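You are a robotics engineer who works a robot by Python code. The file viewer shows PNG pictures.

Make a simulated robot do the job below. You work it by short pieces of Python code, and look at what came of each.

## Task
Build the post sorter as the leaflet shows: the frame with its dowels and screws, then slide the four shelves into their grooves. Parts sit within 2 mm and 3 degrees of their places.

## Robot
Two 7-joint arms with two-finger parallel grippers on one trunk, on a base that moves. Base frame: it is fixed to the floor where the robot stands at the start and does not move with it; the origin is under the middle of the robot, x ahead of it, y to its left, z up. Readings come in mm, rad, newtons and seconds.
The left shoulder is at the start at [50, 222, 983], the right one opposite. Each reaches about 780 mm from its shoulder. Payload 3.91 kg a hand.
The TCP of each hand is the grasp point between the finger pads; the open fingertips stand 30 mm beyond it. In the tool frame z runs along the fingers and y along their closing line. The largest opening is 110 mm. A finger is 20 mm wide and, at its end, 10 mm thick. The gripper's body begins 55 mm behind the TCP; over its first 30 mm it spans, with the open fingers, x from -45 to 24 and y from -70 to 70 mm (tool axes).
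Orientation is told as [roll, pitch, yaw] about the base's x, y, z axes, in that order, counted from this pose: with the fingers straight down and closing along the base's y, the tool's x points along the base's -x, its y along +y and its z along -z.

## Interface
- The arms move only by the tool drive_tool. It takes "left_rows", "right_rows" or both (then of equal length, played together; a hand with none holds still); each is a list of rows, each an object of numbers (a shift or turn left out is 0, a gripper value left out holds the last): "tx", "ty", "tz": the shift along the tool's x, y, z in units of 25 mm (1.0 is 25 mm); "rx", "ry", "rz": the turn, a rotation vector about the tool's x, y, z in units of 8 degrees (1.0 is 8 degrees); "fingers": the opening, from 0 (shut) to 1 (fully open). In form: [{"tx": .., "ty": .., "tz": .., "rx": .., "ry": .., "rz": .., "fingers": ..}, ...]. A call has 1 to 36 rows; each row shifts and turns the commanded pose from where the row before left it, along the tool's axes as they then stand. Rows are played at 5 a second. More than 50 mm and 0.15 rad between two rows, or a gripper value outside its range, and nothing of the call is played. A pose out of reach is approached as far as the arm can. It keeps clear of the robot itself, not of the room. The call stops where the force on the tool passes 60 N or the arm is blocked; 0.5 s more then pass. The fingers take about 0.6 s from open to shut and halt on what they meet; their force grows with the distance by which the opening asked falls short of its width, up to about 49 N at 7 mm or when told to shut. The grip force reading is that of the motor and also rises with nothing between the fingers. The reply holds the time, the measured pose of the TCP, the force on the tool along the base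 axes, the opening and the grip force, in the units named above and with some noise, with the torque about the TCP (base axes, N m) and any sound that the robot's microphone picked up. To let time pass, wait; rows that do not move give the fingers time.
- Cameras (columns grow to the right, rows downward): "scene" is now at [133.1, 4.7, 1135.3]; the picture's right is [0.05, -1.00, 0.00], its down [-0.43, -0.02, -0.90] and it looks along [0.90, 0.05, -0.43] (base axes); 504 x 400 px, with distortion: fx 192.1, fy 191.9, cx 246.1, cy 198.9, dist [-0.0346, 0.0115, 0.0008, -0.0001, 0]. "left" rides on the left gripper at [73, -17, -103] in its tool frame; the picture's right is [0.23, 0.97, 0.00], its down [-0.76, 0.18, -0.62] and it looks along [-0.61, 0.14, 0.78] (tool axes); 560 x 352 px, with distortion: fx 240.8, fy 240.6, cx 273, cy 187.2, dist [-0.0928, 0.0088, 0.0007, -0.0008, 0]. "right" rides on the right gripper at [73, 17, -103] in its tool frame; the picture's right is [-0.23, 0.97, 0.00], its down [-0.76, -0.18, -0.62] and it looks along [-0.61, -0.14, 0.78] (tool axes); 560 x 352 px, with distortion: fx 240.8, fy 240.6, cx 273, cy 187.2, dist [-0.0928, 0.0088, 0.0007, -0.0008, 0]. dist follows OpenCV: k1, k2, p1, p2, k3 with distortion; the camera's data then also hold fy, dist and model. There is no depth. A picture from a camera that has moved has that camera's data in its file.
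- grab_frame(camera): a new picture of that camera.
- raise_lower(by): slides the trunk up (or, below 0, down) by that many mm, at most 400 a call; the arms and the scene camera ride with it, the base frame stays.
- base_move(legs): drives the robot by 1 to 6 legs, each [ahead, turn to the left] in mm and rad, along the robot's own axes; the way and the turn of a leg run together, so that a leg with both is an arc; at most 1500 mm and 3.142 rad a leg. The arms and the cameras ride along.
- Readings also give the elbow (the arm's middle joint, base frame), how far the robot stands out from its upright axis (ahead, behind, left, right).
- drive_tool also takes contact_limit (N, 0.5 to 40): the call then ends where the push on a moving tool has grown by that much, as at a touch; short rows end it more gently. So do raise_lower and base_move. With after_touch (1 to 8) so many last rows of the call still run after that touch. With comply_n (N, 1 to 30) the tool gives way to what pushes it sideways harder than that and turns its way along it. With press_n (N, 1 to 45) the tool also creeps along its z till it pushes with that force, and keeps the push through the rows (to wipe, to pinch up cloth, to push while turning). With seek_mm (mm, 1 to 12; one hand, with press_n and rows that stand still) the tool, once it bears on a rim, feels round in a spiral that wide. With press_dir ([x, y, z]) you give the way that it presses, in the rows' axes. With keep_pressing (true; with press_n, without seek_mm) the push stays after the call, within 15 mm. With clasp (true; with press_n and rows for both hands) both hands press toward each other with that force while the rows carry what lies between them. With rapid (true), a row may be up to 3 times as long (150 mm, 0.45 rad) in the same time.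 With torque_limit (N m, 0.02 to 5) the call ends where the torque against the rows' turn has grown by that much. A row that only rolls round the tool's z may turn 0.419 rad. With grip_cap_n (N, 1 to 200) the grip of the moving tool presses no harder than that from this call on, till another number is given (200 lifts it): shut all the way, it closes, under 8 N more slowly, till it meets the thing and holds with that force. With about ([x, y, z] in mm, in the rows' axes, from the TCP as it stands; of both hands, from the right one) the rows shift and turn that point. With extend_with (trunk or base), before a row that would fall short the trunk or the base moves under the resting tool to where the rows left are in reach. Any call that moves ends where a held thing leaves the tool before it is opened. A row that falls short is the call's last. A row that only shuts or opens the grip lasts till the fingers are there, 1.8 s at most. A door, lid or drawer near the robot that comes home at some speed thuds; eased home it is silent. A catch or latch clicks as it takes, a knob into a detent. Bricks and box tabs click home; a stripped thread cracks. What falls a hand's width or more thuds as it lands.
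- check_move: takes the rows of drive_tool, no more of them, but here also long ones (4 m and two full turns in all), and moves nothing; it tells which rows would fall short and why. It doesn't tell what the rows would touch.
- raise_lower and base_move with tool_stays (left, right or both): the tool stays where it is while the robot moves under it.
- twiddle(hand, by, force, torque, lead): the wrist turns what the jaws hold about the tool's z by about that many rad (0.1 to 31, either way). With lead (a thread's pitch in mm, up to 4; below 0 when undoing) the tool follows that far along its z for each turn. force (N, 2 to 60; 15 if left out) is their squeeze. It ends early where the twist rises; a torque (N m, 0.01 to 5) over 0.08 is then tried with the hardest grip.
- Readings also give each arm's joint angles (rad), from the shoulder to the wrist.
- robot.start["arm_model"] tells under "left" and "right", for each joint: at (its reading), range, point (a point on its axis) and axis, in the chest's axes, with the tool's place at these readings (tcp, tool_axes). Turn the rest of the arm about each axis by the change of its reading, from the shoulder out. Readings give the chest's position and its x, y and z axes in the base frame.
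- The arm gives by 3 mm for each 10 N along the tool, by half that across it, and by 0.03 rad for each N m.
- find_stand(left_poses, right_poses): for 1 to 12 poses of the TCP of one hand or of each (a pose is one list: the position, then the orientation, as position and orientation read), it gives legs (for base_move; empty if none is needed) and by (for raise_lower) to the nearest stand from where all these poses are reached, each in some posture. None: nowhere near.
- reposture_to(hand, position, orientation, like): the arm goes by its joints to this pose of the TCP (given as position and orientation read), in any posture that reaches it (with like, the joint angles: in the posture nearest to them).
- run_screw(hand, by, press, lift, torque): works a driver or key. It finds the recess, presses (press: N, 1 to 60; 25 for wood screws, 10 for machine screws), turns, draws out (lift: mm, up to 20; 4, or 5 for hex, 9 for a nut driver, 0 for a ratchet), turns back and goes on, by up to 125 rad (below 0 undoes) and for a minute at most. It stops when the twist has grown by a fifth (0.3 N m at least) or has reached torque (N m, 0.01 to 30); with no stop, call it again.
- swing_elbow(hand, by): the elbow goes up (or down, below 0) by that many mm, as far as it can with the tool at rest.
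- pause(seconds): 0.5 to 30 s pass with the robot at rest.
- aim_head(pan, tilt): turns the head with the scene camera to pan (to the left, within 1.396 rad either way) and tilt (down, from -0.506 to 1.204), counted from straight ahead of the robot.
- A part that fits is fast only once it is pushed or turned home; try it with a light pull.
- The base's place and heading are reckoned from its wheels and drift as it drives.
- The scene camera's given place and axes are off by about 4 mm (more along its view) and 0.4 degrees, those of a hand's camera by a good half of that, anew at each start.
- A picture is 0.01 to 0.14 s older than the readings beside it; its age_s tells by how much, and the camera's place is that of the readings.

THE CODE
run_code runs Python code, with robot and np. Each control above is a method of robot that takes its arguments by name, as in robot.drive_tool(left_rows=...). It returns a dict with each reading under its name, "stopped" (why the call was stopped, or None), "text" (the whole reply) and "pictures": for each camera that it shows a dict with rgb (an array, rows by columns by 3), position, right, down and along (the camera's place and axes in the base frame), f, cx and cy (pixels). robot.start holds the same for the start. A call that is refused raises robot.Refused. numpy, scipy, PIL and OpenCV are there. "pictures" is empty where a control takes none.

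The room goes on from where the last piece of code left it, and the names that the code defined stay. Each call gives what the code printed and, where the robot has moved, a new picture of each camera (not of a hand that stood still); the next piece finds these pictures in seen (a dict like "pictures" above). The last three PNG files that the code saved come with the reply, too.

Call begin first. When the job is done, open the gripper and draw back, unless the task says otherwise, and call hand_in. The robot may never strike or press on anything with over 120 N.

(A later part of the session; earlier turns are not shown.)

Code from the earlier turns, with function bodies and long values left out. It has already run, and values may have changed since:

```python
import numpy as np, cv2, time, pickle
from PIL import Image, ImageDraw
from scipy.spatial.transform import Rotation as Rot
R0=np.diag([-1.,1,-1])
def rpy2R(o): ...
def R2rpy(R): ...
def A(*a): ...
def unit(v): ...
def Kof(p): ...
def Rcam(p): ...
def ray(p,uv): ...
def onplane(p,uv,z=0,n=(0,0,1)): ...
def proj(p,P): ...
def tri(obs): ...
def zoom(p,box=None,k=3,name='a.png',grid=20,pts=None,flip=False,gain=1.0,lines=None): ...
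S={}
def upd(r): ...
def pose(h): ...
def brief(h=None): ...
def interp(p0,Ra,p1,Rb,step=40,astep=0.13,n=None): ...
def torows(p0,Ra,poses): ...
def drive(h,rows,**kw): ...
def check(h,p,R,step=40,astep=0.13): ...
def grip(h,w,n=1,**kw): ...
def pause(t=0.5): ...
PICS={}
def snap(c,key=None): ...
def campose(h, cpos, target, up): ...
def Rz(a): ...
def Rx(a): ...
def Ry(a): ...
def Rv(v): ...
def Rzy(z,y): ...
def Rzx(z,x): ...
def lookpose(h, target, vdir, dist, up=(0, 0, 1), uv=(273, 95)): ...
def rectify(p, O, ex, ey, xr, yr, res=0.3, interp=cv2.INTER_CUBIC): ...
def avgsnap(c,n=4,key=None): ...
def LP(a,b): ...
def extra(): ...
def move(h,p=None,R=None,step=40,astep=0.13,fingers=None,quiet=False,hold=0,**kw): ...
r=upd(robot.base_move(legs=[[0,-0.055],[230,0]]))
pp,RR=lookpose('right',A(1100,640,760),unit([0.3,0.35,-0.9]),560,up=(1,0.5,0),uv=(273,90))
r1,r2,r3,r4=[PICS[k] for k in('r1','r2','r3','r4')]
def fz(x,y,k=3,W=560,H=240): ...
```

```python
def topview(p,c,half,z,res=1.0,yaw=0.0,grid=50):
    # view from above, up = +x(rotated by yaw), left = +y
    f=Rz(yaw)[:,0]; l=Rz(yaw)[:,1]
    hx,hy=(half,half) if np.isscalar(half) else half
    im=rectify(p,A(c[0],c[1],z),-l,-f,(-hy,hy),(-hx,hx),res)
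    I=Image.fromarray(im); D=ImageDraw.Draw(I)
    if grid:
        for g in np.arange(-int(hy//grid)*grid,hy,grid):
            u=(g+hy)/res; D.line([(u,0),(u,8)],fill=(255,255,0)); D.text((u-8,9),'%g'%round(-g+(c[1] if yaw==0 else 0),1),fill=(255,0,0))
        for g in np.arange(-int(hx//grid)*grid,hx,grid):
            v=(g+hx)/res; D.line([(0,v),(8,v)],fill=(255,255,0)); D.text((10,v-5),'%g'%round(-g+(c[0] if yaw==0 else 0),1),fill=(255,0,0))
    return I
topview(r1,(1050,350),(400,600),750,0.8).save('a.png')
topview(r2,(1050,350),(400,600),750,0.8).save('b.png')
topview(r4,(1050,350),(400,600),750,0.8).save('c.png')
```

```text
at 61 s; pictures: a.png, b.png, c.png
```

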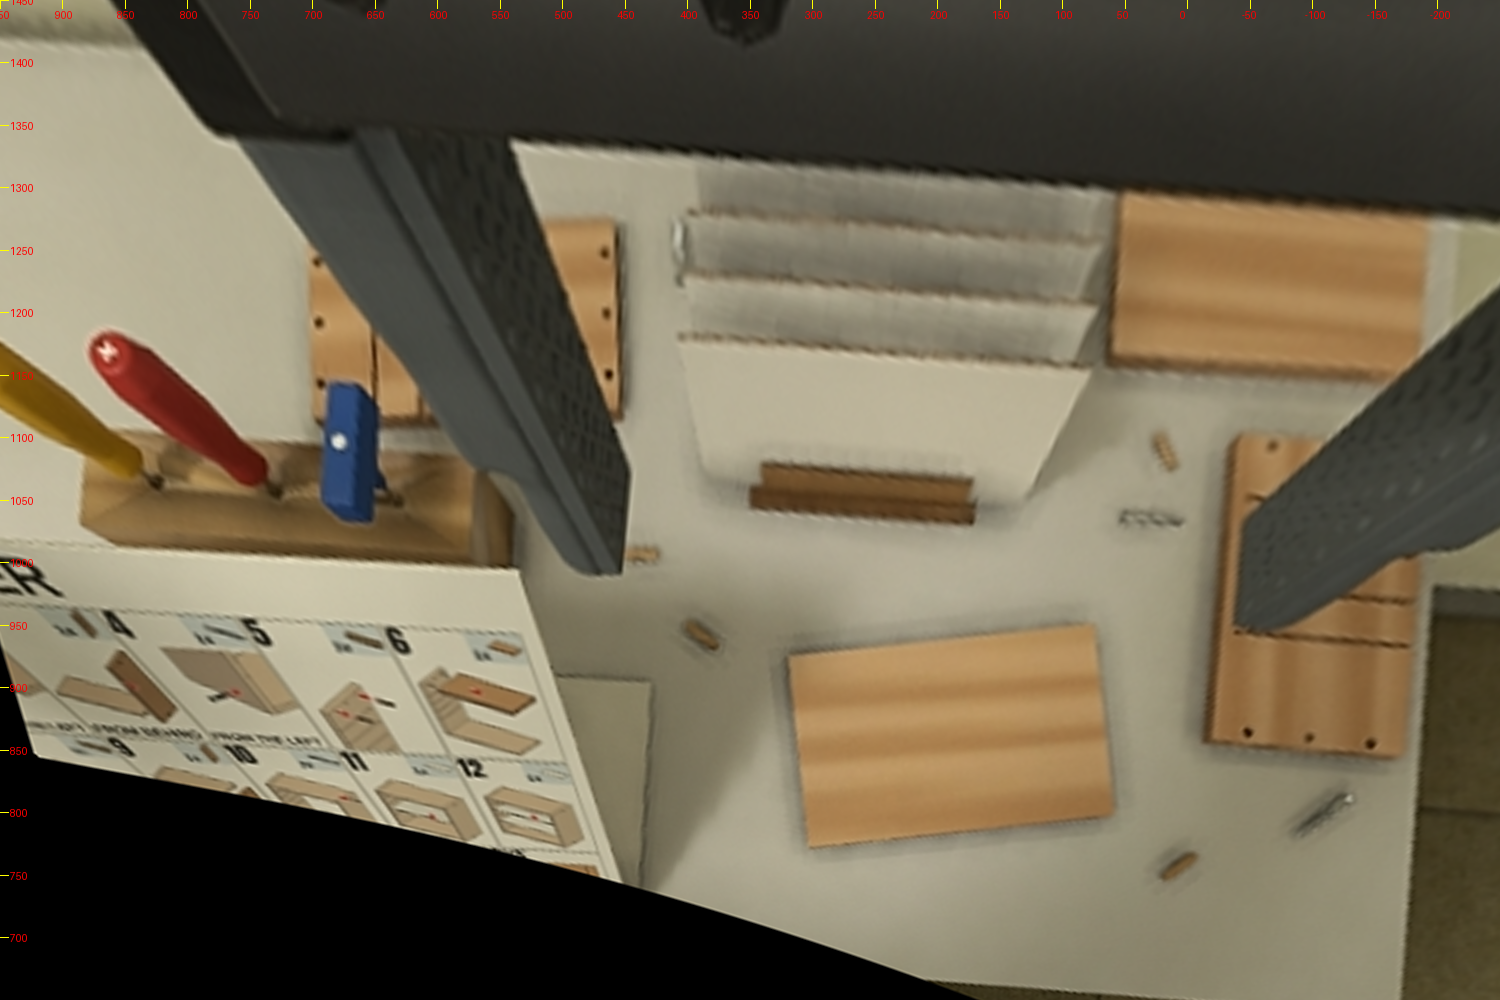

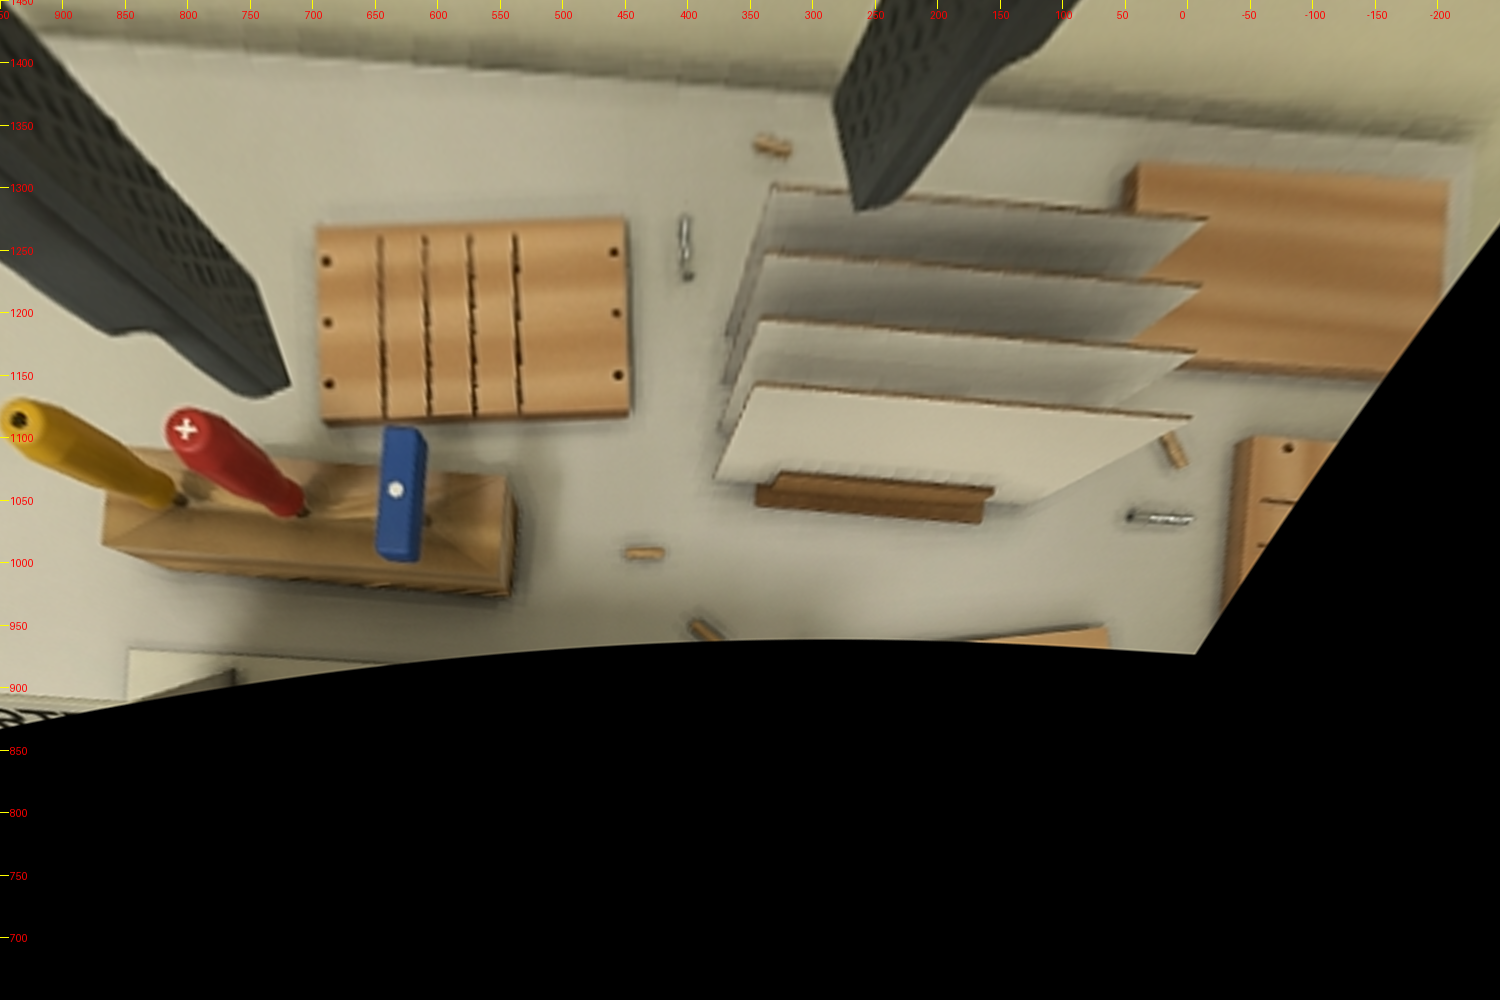

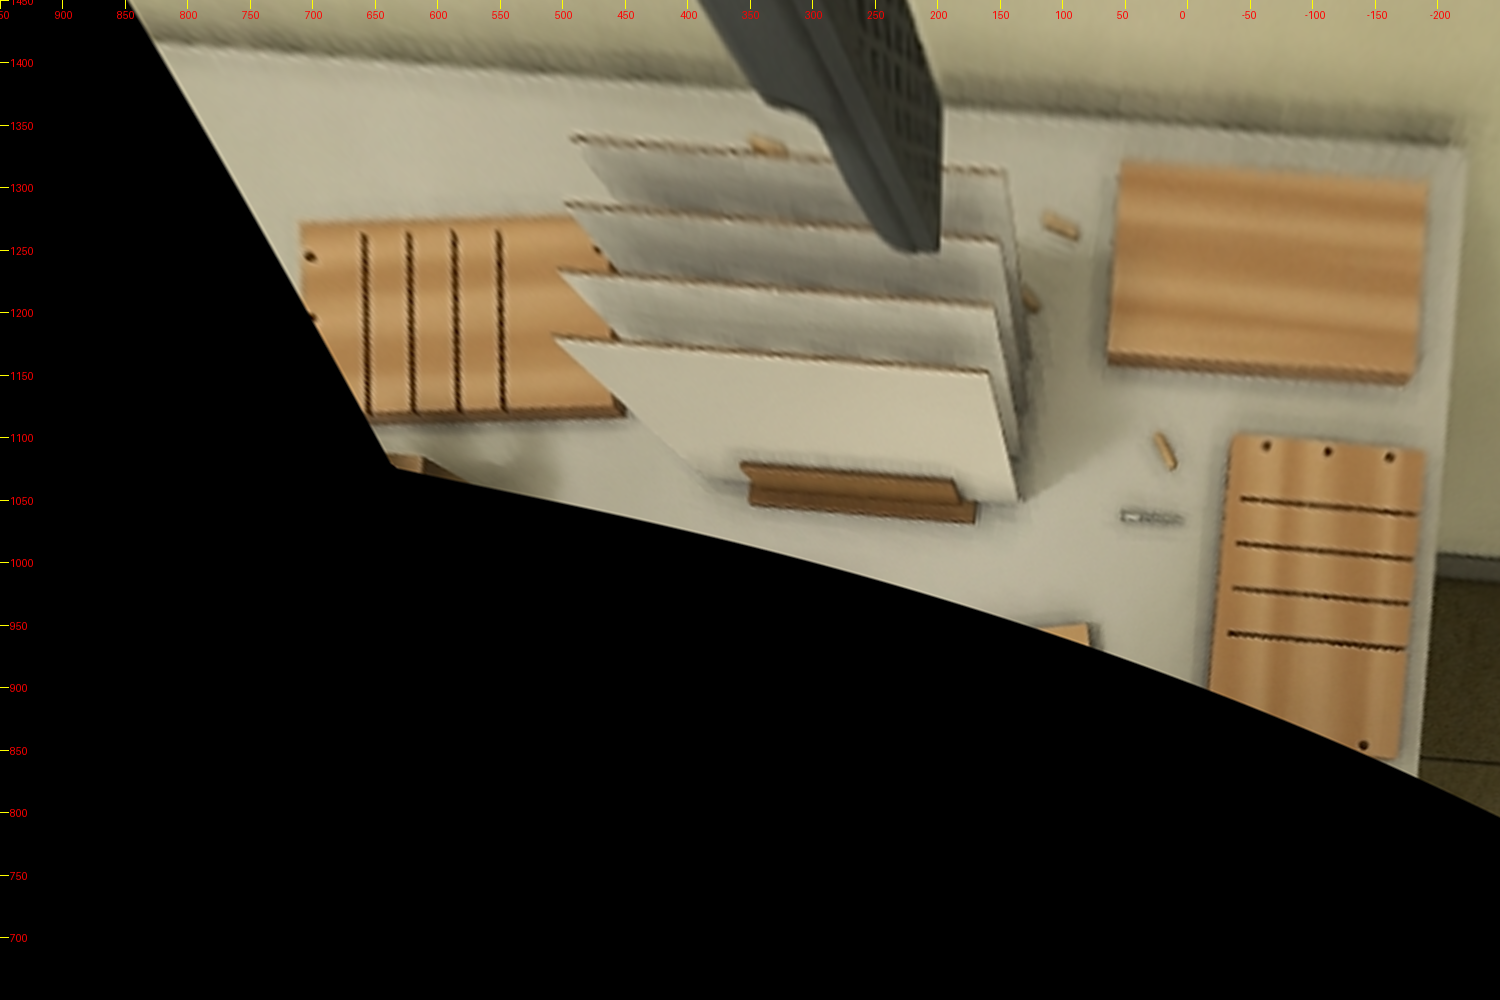

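```python
lib5=r'''
from scipy.optimize import least_squares
AM=robot.start['arm_model']
def _rod(a,t):
    K=np.array([[0,-a[2],a[1]],[a[2],0,-a[0]],[-a[1],a[0],0]]); return np.eye(3)+np.sin(t)*K+(1-np.cos(t))*K@K
_M={h:dict(at=A(AM[h]['at']),pt=A(AM[h]['point']),ax=np.array([unit(a) for a in AM[h]['axis']]),tcp=A(AM[h]['tcp']),R=A(AM[h]['tool_axes']).T,lo=A(AM[h]['range'])[:,0],hi=A(AM[h]['range'])[:,1]) for h in AM}
def fk(h,q,full=False):
    m=_M[h]; R=np.eye(3); t=np.zeros(3); pts=[];axs=[]
    for i in range(7):
        pts.append(R@m['pt'][i]+t); axs.append(R@m['ax'][i])
        Ri=_rod(m['ax'][i],q[i]-m['at'][i]); t=R@(m['pt'][i]-Ri@m['pt'][i])+t; R=R@Ri
    p=R@m['tcp']+t; Rt=R@m['R']
    return (p,Rt,np.array(pts),np.array(axs)) if full else (p,Rt)
def chest(): return A(S['chest position']),A(S['chest axes']).T
def mkchest(x,y,z,hd): return A(x,y,z),Rz(hd)
def fkw(h,q=None,ch=None):
    c,Rc=ch or chest(); q=A(S[h+'_joint angles']) if q is None else q
    p,R,pts,_=fk(h,q,True); return c+Rc@p,Rc@R,c+pts@Rc.T
def ik1(h,p,R,q0,ch=None,it=60,marg=0.02):
    c,Rc=ch or chest(); p=Rc.T@(A(p)-c); R=Rc.T@R; m=_M[h]; q=np.clip(A(q0),m['lo']+marg,m['hi']-marg)
    for k in range(it):
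        pp,RR,pts,axs=fk(h,q,True)
        e=np.r_[(p-pp)/300,Rot.from_matrix(R@RR.T).as_rotvec()]
        if np.linalg.norm(e)<1e-3: return q,True
        J=np.r_[np.cross(axs,pp-pts).T/300,axs.T]; w=np.ones(7)
        for _ in range(3):
            Jw=J*w; dq=w*(Jw.T@np.linalg.solve(Jw@Jw.T+2e-3*np.eye(6),e))
            bad=((q>=m['hi']-marg-1e-6)&(dq>0))|((q<=m['lo']+marg+1e-6)&(dq<0))
            if not bad.any(): break
            w[bad]=0
        q=np.clip(q+dq*min(1,0.5/(np.abs(dq).max()+1e-9)),m['lo']+marg,m['hi']-marg)
    return q,False
def ikall(h,p,R,ch=None,n=40,seed=0,marg=0.05):
    m=_M[h]; rng=np.random.default_rng(seed); out=[]
    for i in range(n):
        q,ok=ik1(h,p,R,rng.uniform(m['lo'],m['hi']),ch,marg=marg)
        if ok:
            _,_,pts=fkw(h,q,ch); out.append((float(np.minimum(q-m['lo'],m['hi']-q).min()),q,pts[3]))
    out.sort(key=lambda o:-o[0]); return out
'''
open('lib5.py','w').write(lib5); exec(lib5)
pause()
for h in('left','right'):
    p,R,pts=fkw(h); print(p,R2rpy(R),pose(h)[0],S[h+'_orientation']); print(pts)
m=_M['right']; q=np.zeros(7); print(fk('right',q,True))
Rd=Rz(-0.08)@Ry(-0.6)@R0@Rz(np.pi)
print(Rd)
for o in ikall('right',A(1120,250,1080),Rd)[:6]: print(o)
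print(robot.find_stand(right_poses=[[1333,335,780,0,-0.5,0]]))
print(robot.find_stand(right_poses=[[1333,335,780,0,0,0]]))
print(robot.find_stand(left_poses=[[1333,335,780,0,-0.9,0]]))
```

```text
[ 689.93   893.816 1259.525] [-0.001  0.002 -0.084] [ 689.2  894.5 1258.4] [0.0, 0.002, -0.084]
[[ 520.286  695.178 1183.3  ]
 [ 525.656  759.352 1183.3  ]
 [ 504.508  838.672 1218.4  ]
 [ 469.694 1021.622 1313.947]
 [ 541.881  990.894 1366.32 ]
 [ 690.25   893.947 1449.525]
 [ 690.171  893.846 1394.525]]
[ 879.976   44.304 1173.833] [-0.    -0.303 -0.105] [ 879.3   45.6 1175.2] [0.0, -0.305, -0.107]
[[ 493.964  380.682 1183.3  ]
 [ 488.594  316.508 1183.3  ]
 [ 503.695  230.044 1199.857]
 [ 557.054   32.968 1245.579]
 [ 643.344   25.078 1282.654]
 [ 823.563   50.314 1355.165]
 [ 839.864   48.558 1302.666]]
(array([  50.035, -222.128, -775.587]), array([[-1.,  0.,  0.],
       [ 0.,  1.,  0.],
       [-0.,  0., -1.]]), array([[  50.   , -157.8  ,    0.   ],
       [  50.   , -222.2  ,    0.   ],
       [  49.983, -222.198,  -89.322],
       [  69.991, -222.181, -297.595],
       [  49.965, -222.159, -389.693],
       [  49.964, -222.188, -585.587],
       [  50.   , -222.167, -640.587]]), array([[ 0., -1.,  0.],
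       [-1.,  0., -0.],
       [ 0.,  0., -1.],
       [-0., -1., -0.],
       [-0.,  0., -1.],
       [-0., -1., -0.],
       [ 0.,  0., -1.]]))
[[ 0.823 -0.08   0.563]
 [-0.066 -0.997 -0.045]
 [ 0.565  0.    -0.825]]
(0.5516839427663602, array([ 1.363,  0.431, -0.888,  1.024, -2.311,  1.399,  0.398]), array([ 751.955,  183.869, 1138.498]))
(0.38161544813622905, array([ 1.287,  0.36 , -0.677,  1.022, -2.481,  1.469,  0.32 ]), array([ 755.911,  200.847, 1119.087]))
(0.32619047233160003, array([ 1.464,  0.488, -1.128,  1.023,  1.009, -1.312, -2.676]), array([ 748.076,  170.863, 1162.905]))
(0.1950951291141685, array([ 1.299,  0.373, -0.712,  1.022,  0.69 , -1.458, -2.807]), array([ 755.209,  197.631, 1122.111]))
(0.19247990755052635, array([ 1.226,  0.268, -0.46 ,  1.023, -2.67 ,  1.529,  0.226]), array([ 760.056,  223.213, 1102.282]))
(0.18771907812405697, array([ 1.292,  0.366, -0.692,  1.023,  0.674, -1.465, -2.814]), array([ 755.534,  199.314, 1120.309]))
{'stopped': None, 'text': 'legs: [[0.0, -1.25], [237.2, 0.0], [0.0, 2.82]]\nby: -400.0', 'legs': [[0.0, -1.25], [237.2, 0.0], [0.0, 2.82]], 'by': -400.0, 'pictures': {}}
{'stopped': None, 'text': 'legs: None\nby: None', 'legs': None, 'by': None, 'pictures': {}}
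{'stopped': None, 'text': 'legs: [[0.0, -1.107], [167.7, 0.0], [0.0, -0.464]]\nby: -400.0', 'legs': [[0.0, -1.107], [167.7, 0.0], [0.0, -0.464]], 'by': -400.0, 'pictures': {}}
at 62 s; pictures: scene
```

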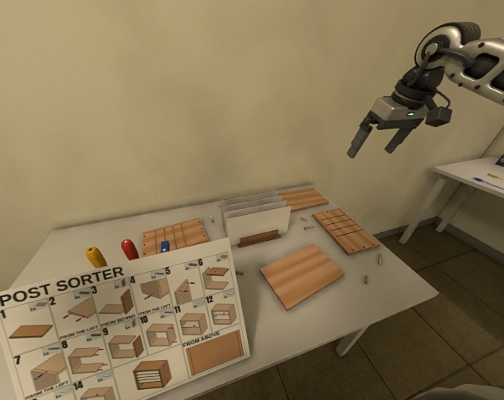

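```python
move('right',A(900,100,1150),Rz(-0.08)@Ry(-0.6)@R0)
print(S['right_joint angles'])
p,R=pose('right')
rows=[{'rz':np.degrees(np.pi/8)/8} for i in range(8)]
print(robot.check_move(right_rows=rows)['text'])
drive('right',rows); brief('right'); print(S['right_joint angles'])
print(check('right',A(1150,230,1090),Rd))
```

```text
R p [902.9, 101.6, 1148.6] o [0.001, -0.593, -0.076] F [0.2, 0.2, 0.8] T [0.01, 0.0, -0.01] w 110.0 g 0.0 
[2.133, 1.365, -1.801, 1.815, -1.639, 1.316, -2.688]
every row is in reach
R p [902.2, 103.3, 1147.1] o [0.002, 0.595, 3.065] F [-0.7, 0.5, 0.2] T [-0.02, -0.02, 0.0] w 110.0 g 0.0 
[2.157, 1.368, -1.833, 1.831, -1.641, 1.309, 0.464]
every row is in reach
at 65 s; pictures: scene, right
```

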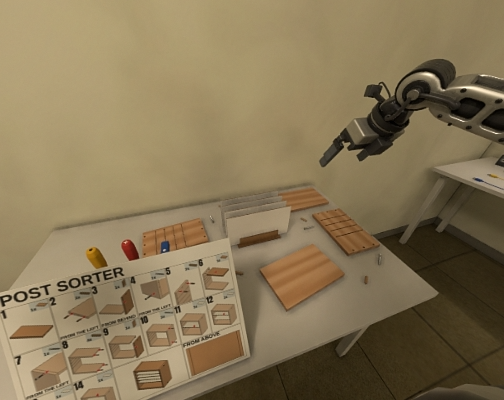

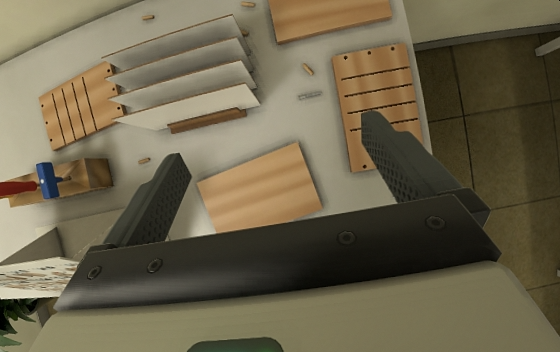

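```python
move('right',A(1160,230,1090),Rd)
PICS['r5']=p=avgsnap('right',4); zoom(p,(0,0,560,240),k=3)
topview(p,(1200,250),(200,400),750,0.5).save('b.png')
```

```text
R p [1159.2, 230.4, 1092.3] o [0.0, 0.595, 3.064] F [0.2, -1.0, 0.5] T [-0.02, -0.02, 0.02] w 110.0 g 0.0
at 67 s; pictures: scene, right, a.png, b.png
```

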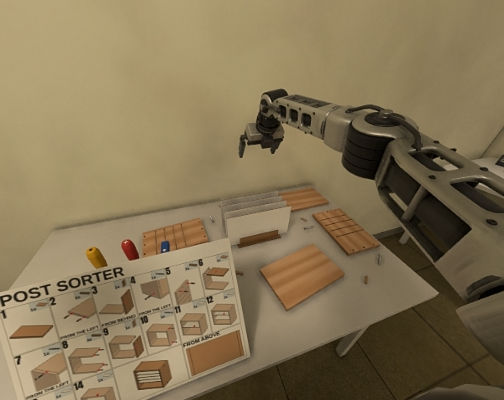

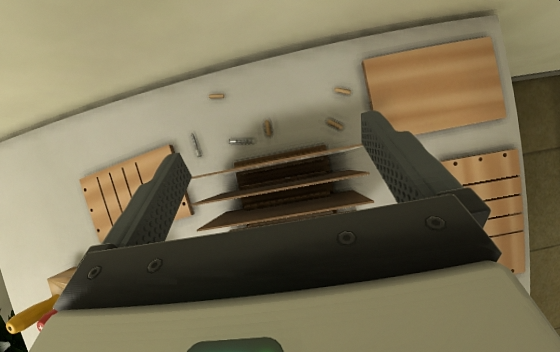

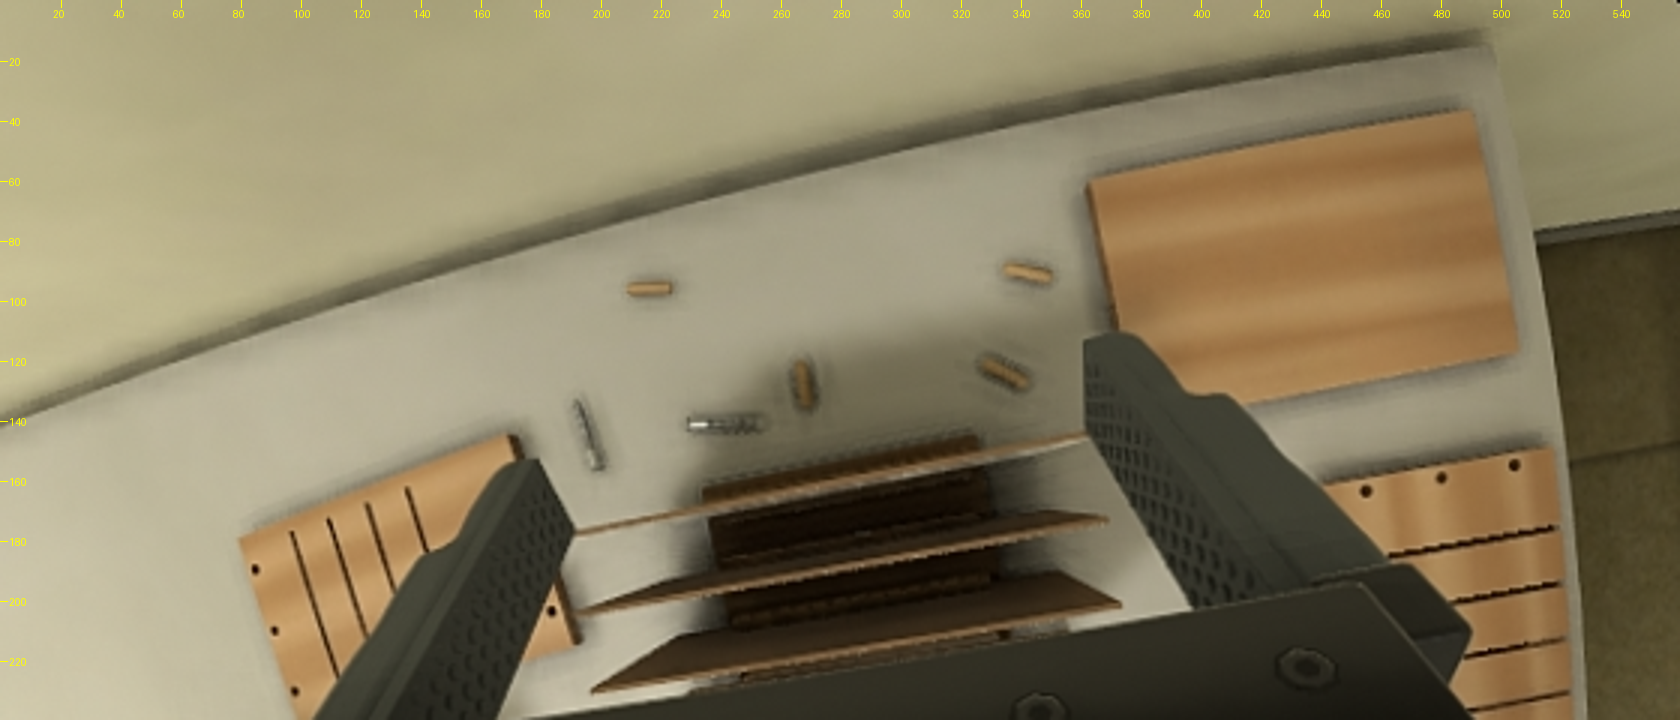

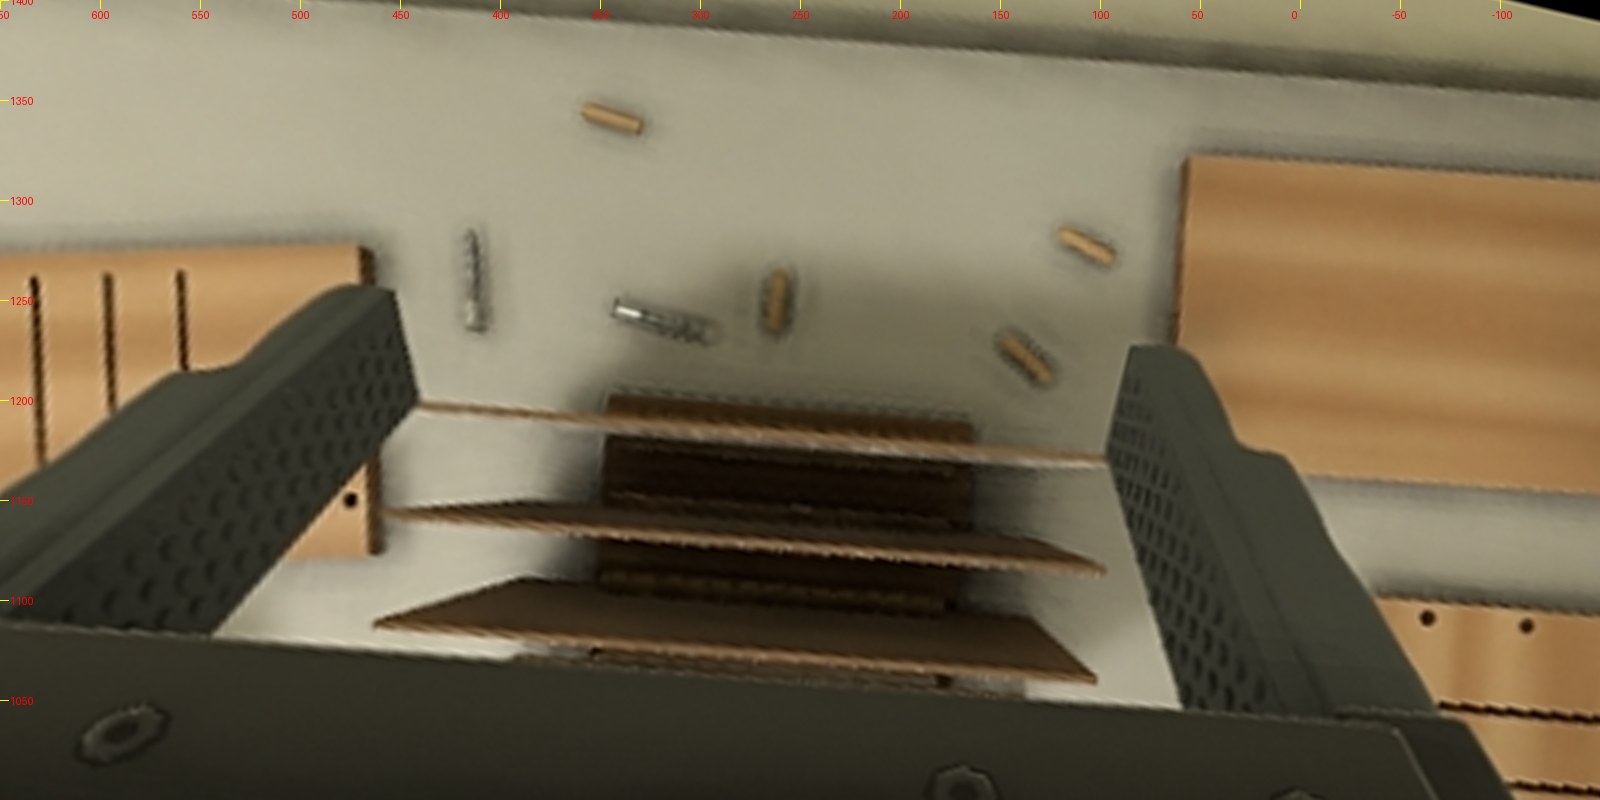

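```python
move('right',A(850,50,1120),Rd)
pp,RR=lookpose('right',A(480,540,750),unit([0.0,1,-0.35]),560,up=(0,0,1),uv=(273,100))
print(pp,R2rpy(RR)); 
for up in[(0,0,1),(0,0,-1),(1,0,0),(-1,0,0)]:
  for vd in ([0,1,-0.5],[-0.3,1,-0.6]):
    pp,RR=lookpose('right',A(480,540,750),unit(vd),520,up=up,uv=(273,100))
    o=ikall('right',pp,RR,n=15); print(up,vd,pp,o[:1])
```

```text
R p [851.5, 49.4, 1115.8] o [0.004, 0.602, 3.067] F [0.0, 0.0, 0.2] T [-0.01, 0.01, -0.02] w 110.0 g 0.0 
[479.915 138.758 930.893] [-0.284 -0.877  1.934]
(0, 0, 1) [0, 1, -0.5] [479.915 200.672 962.358] [(0.17255629811462425, array([ 2.548,  0.707,  1.823,  2.341,  0.488,  0.905, -0.77 ]), array([ 594.161,   98.952, 1360.21 ]))]
(0, 0, 1) [-0.3, 1, -0.6] [573.726 227.287 981.657] [(0.11616106603114451, array([ 2.707,  0.512,  2.293,  2.397,  0.241,  0.814, -0.231]), array([ 592.817,  148.501, 1409.022]))]
(0, 0, -1) [0, 1, -0.5] [480.085 166.517 894.047] [(0.10604381380731875, array([1.186, 0.655, 2.454, 1.634, 0.825, 1.901, 2.031]), array([ 677.386,  108.792, 1085.793]))]
(0, 0, -1) [-0.3, 1, -0.6] [584.823 190.885 915.44 ] [(0.2018503373909657, array([-0.841,  1.128,  0.337,  1.724,  2.371, -1.805,  0.789]), array([ 387.999,   52.276, 1090.929]))]
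(1, 0, 0) [0, 1, -0.5] [518.187 183.633 928.278] [(0.37892669495481424, array([1.491, 0.277, 2.181, 1.979, 0.877, 1.628, 0.516]), array([ 759.216,  196.56 , 1151.849]))]
(1, 0, 0) [-0.3, 1, -0.6] [616.257 217.288 943.726] [(0.3841578883498733, array([-0.719,  1.573,  0.148,  1.927, -0.758,  1.593,  2.618]), array([ 480.688,   18.63 , 1175.61 ]))]
(-1, 0, 0) [0, 1, -0.5] [441.813 183.557 928.127] [(0.30315734299364205, array([ 1.889,  1.094,  2.077,  1.96 ,  0.722,  1.477, -2.699]), array([ 583.218,   35.311, 1214.584]))]
(-1, 0, 0) [-0.3, 1, -0.6] [542.292 200.885 953.371] [(0.22306158765778483, array([ 1.561,  0.351,  2.09 ,  2.159,  1.048,  1.784, -2.755]), array([ 750.922,  175.762, 1173.337]))]
at 69 s; pictures: scene, right
```

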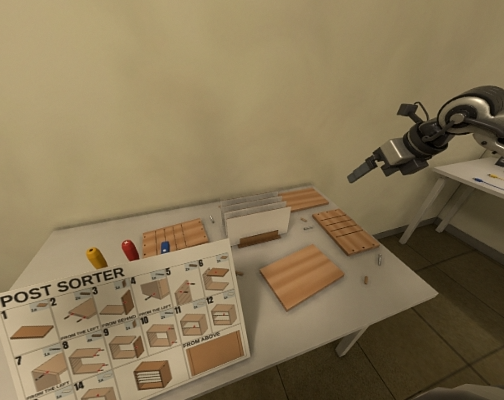

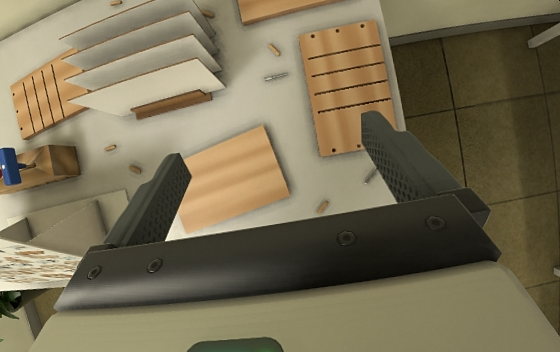

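```python
Rs=Rz(np.pi/2-0.08)@Ry(-0.7)@R0
print(check('right',A(560,20,1020),Rs))
move('right',A(560,20,1020),Rs)
PICS['b1']=p=avgsnap('right',3); zoom(p,(0,0,560,240),k=3,flip=True,gain=1.4)
print(S['chest position'],S['robot x, y, heading'])
```

```text
every row is in reach
R p [557.4, 21.3, 1022.0] o [-0.005, -0.706, 1.486] F [0.6, -0.1, 0.0] T [0.01, -0.04, 0.0] w 110.0 g 0.0 
[456.8, 542.0, 1186.0] [456.3, 544.4, -0.078]
at 73 s; pictures: scene, right, a.png
```

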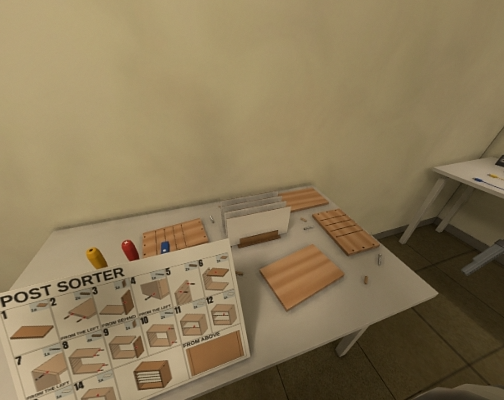

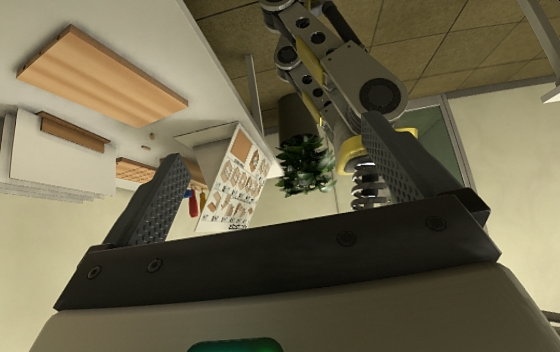

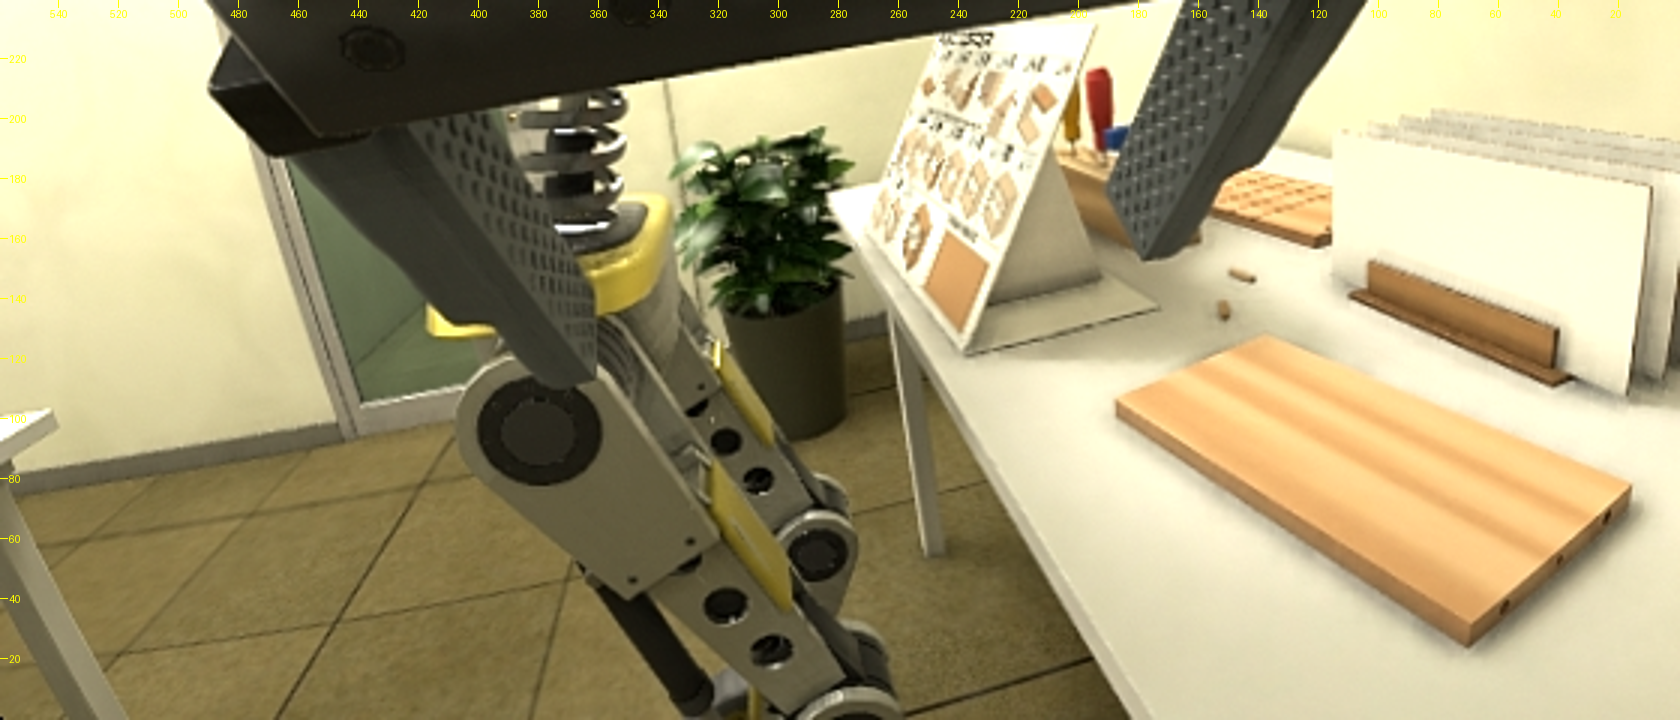

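```python
Rs2=Rz(np.pi/2-0.08)@Ry(-1.3)@R0
print(check('right',A(450,60,1020),Rs2))
move('right',A(470,60,1000),Rs2)
PICS['b2']=p=avgsnap('right',3); zoom(p,(0,0,560,240),k=3,flip=True,gain=1.2)
c,Rc=chest()
def sideview(p,name):
    im=rectify(p,A(c[0],c[1],0),Rc[:,0],A(0,0,-1),(-300,400),(-1300,-300),1.0)
    I=Image.fromarray(im); D=ImageDraw.Draw(I)
    for g in range(-300,400,50): D.line([(g+300,0),(g+300,1000)],fill=(0,255,255) if g==0 else (90,90,90)); D.text((g+302,2),str(g),fill=(255,0,0))
    for g in range(300,1300,50): D.line([(0,1300-g),(10,1300-g)],fill=(255,255,0)); D.text((12,1300-g-5),str(g),fill=(255,0,0))
    return I
Image.fromarray(np.hstack([np.array(sideview(PICS['b1'],0)),np.array(sideview(p,0))])).save('b.png')
```

```text
every row is in reach
R p [469.8, 60.7, 998.8] o [0.005, -1.3, 1.49] F [-0.9, 0.7, 0.0] T [-0.02, 0.01, -0.02] w 110.0 g 0.1
at 74 s; pictures: scene, right, a.png, b.png
```

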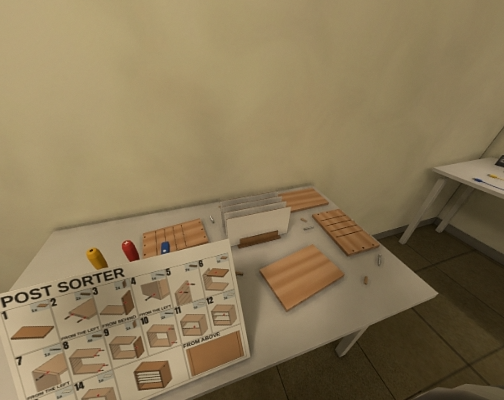

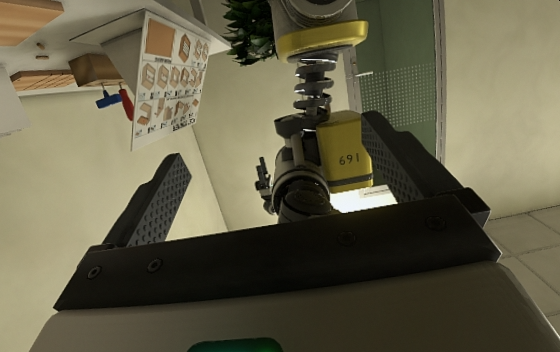

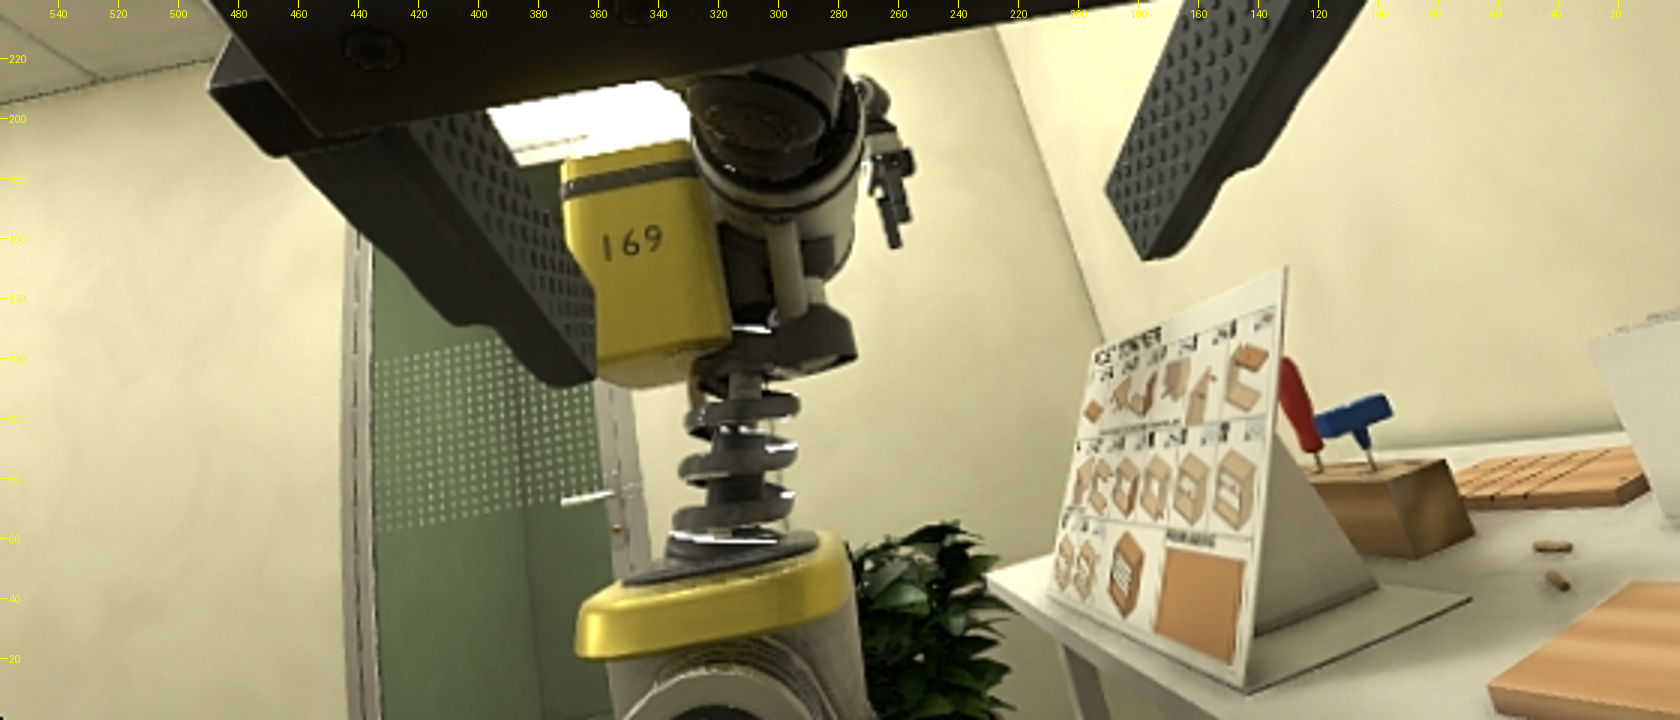

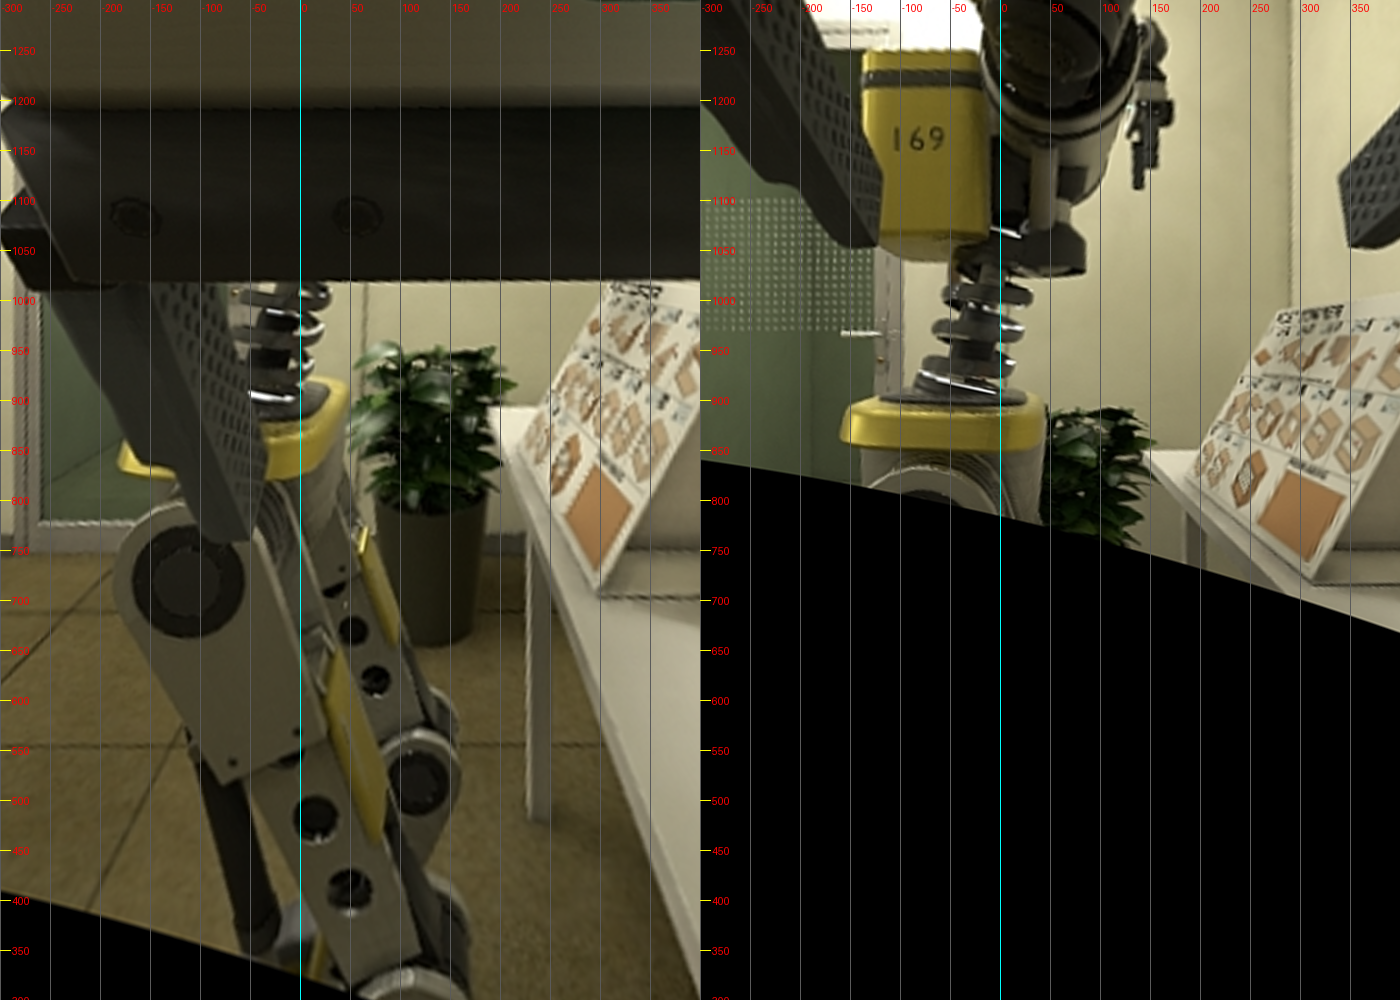

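```python
move('right',A(640,120,1150),Rz(0.6)@R0)
move('right',A(760,280,1230),Rz(-0.08)@R0)
r=upd(robot.base_move(legs=[[-110,0],[0,-1.571],[440,0],[0,1.571],[90,0]])); print(r['text'])
r=upd(robot.aim_head(pan=0.0,tilt=0.8))
```

```text
R p [642.9, 119.6, 1150.1] o [-0.003, 0.005, 0.597] F [0.1, -0.4, 0.3] T [0.0, -0.03, -0.03] w 110.0 g 0.0 
R p [693.6, 193.4, 1188.6] o [0.004, 0.0, 0.291] F [-0.3, 0.1, -0.5] T [-0.01, -0.02, -0.04] w 110.0 g 0.1 
  >> right hand out of reach, approached as far as the arm can: row 3 (row 3: joint 2, 7 at its end (1 is at the shoulder); short by 8.0 mm and 0.035 rad)
t: 90.5
left_position: [622.6, 472.1, 1258.9]
left_orientation: [0.0, 0.002, -0.042]
left_ft_force: [-0.8, -0.3, -0.2]
left_torque: [0.01, 0.02, 0.02]
left_grip_width: 110.0
left_grip_force: 0.0
left_joint angles: [0.675, 2.093, 0.079, 2.047, -0.761, 2.009, -2.644]
left_elbow: [396.2, 590.9, 1314.4]
right_position: [655.4, -228.6, 1188.3]
right_orientation: [0.002, -0.003, 0.334]
right_ft_force: [0.5, 0.0, -0.6]
right_torque: [-0.01, 0.02, 0.02]
right_grip_width: 110.0
right_grip_force: 0.0
right_joint angles: [0.34, 2.557, -0.105, 2.169, -0.597, 1.351, 3.012]
right_elbow: [374.1, -279.9, 1424.9]
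trunk travel left (down, up): [-426.0, 56.0]
robot x, y, heading: [403.4, 112.7, -0.038]
stands out: [314.0, 293.0, 552.0, 456.0]
chest position: [402.7, 110.1, 1184.7]
chest axes: [[0.9991, -0.0423, -0.0007], [0.0423, 0.9991, 0.0], [0.0007, 0.0, 1.0]]
head pan, tilt: [-0.298, 0.599]
at 92 s; pictures: scene, right, left
```

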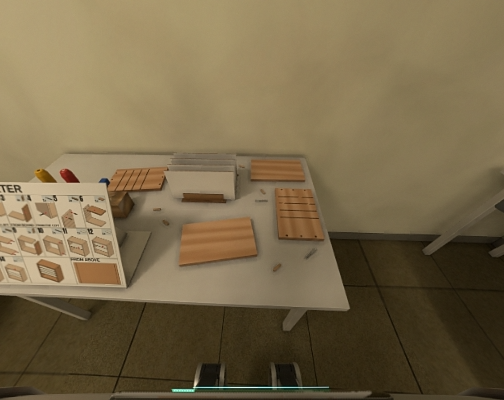

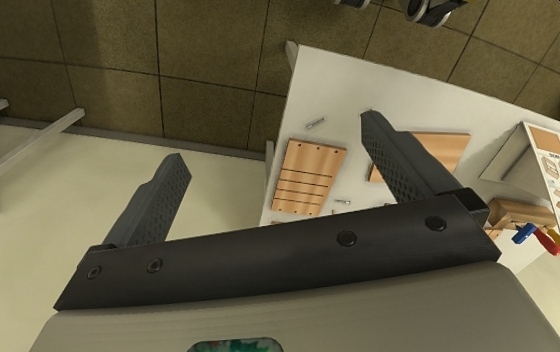

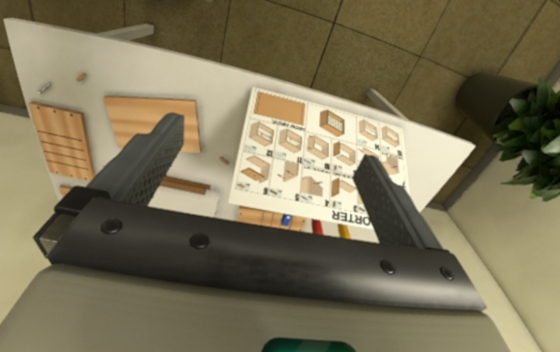

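```python
lib6=r'''
class Halt(Exception): pass
def play(h,poses,fingers=None,quiet=False,hold=0,chk=True,must=True,**kw):
    p0,Ra=pose(h)
    rows=torows(p0,Ra,poses)+[{} for _ in range(hold)]
    if fingers is not None: rows[0]['fingers']=float(np.clip(fingers/110,0,1))
    for i in range(0,len(rows),36):
        if chk:
            t=robot.check_move(**{h+'_rows':rows[i:i+36]})['text']
            if 'every row is in reach' not in t: raise Halt(t)
        r=drive(h,rows[i:i+36],**kw)
        if r['stopped']: break
    if not quiet or r['stopped']: brief(h)
    extra()
    if must and ((r['stopped'] and 'contact_limit' not in kw and 'torque_limit' not in kw) or 'out of reach' in r['text']): raise Halt(str(r['stopped']))
    return r
def move(h,p=None,R=None,step=40,astep=0.13,**kw):
    p0,Ra=pose(h)
    p=p0 if p is None else A(p); R=Ra if R is None else R
    return play(h,interp(p0,Ra,p,R,step,astep),**kw)
def roll(h,a,**kw):
    p0,Ra=pose(h); n=int(np.ceil(abs(a)/0.35))
    return play(h,[(p0,Ra@Rz(a*(i+1)/n)) for i in range(n)],**kw)
def via(h,wps,step=40,astep=0.13,**kw):
    p0,Ra=pose(h); P=[]
    for p,R in wps:
        p=p0 if p is None else A(p); R=Ra if R is None else R
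        P+=interp(p0,Ra,p,R,step,astep); p0,Ra=p,R
    return play(h,P,**kw)
def Rdown(yaw=0.,tilt=0.,cam=1):
    # fingers down, leaning by tilt so that they point toward heading yaw; cam=1: camera on the far/upper side
    return Rz(yaw)@Ry(-tilt)@R0@(Rz(np.pi) if cam==1 else np.eye(3) if cam==-1 else Rz(cam))
'''
open('lib6.py','w').write(lib6); exec(lib6)
roll('right',-2.8); roll('left',-3.1)
print(S['right_joint angles'],S['left_joint angles'])
move('right',A(760,-120,1150),Rdown(0,0.3)); move('left',A(760,300,1200),Rdown(0,0.3))
r=upd(robot.raise_lower(by=-130)); brief(); extra()
print(S['right_joint angles'],S['left_joint angles'],S['right_elbow'],S['left_elbow'])
```

```text
R p [655.0, -228.5, 1188.7] o [-0.002, 0.002, 3.14] F [-0.4, -0.2, 0.2] T [0.01, -0.01, 0.01] w 110.0 g 0.0 
L p [621.1, 471.8, 1258.8] o [0.004, 0.003, 3.062] F [0.0, 0.5, -0.9] T [0.03, 0.01, 0.0] w 110.0 g 0.0 
[0.197, 1.925, 0.386, 2.169, -0.929, 1.815, 0.682] [0.67, 2.405, -0.119, 2.046, -0.658, 1.798, 0.201]
R p [761.0, -120.0, 1149.1] o [0.002, 0.299, 3.14] F [-0.6, 0.9, -0.4] T [0.01, 0.02, 0.0] w 110.0 g 0.0 
L p [761.6, 298.9, 1198.0] o [-0.001, 0.3, -3.139] F [0.2, -0.4, -0.3] T [0.01, 0.01, -0.02] w 110.0 g 0.2 
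L p [762.3, 299.0, 1068.2] o [-0.001, 0.299, -3.139] F [-0.2, 0.6, -0.6] T [0.05, 0.01, -0.06] w 110.0 g 0.0 
R p [759.9, -121.7, 1021.1] o [0.0, 0.303, 3.139] F [0.2, -0.1, -0.8] T [0.02, -0.01, -0.02] w 110.0 g 0.0 
[-0.253, 2.335, 0.614, 2.215, -1.079, 1.133, 0.932] [-0.185, 2.375, 0.721, 2.155, -0.946, 1.272, 1.004] [503.9, -325.4, 1257.3] [526.8, 525.3, 1268.4]
at 101 s; pictures: scene, right, left
```

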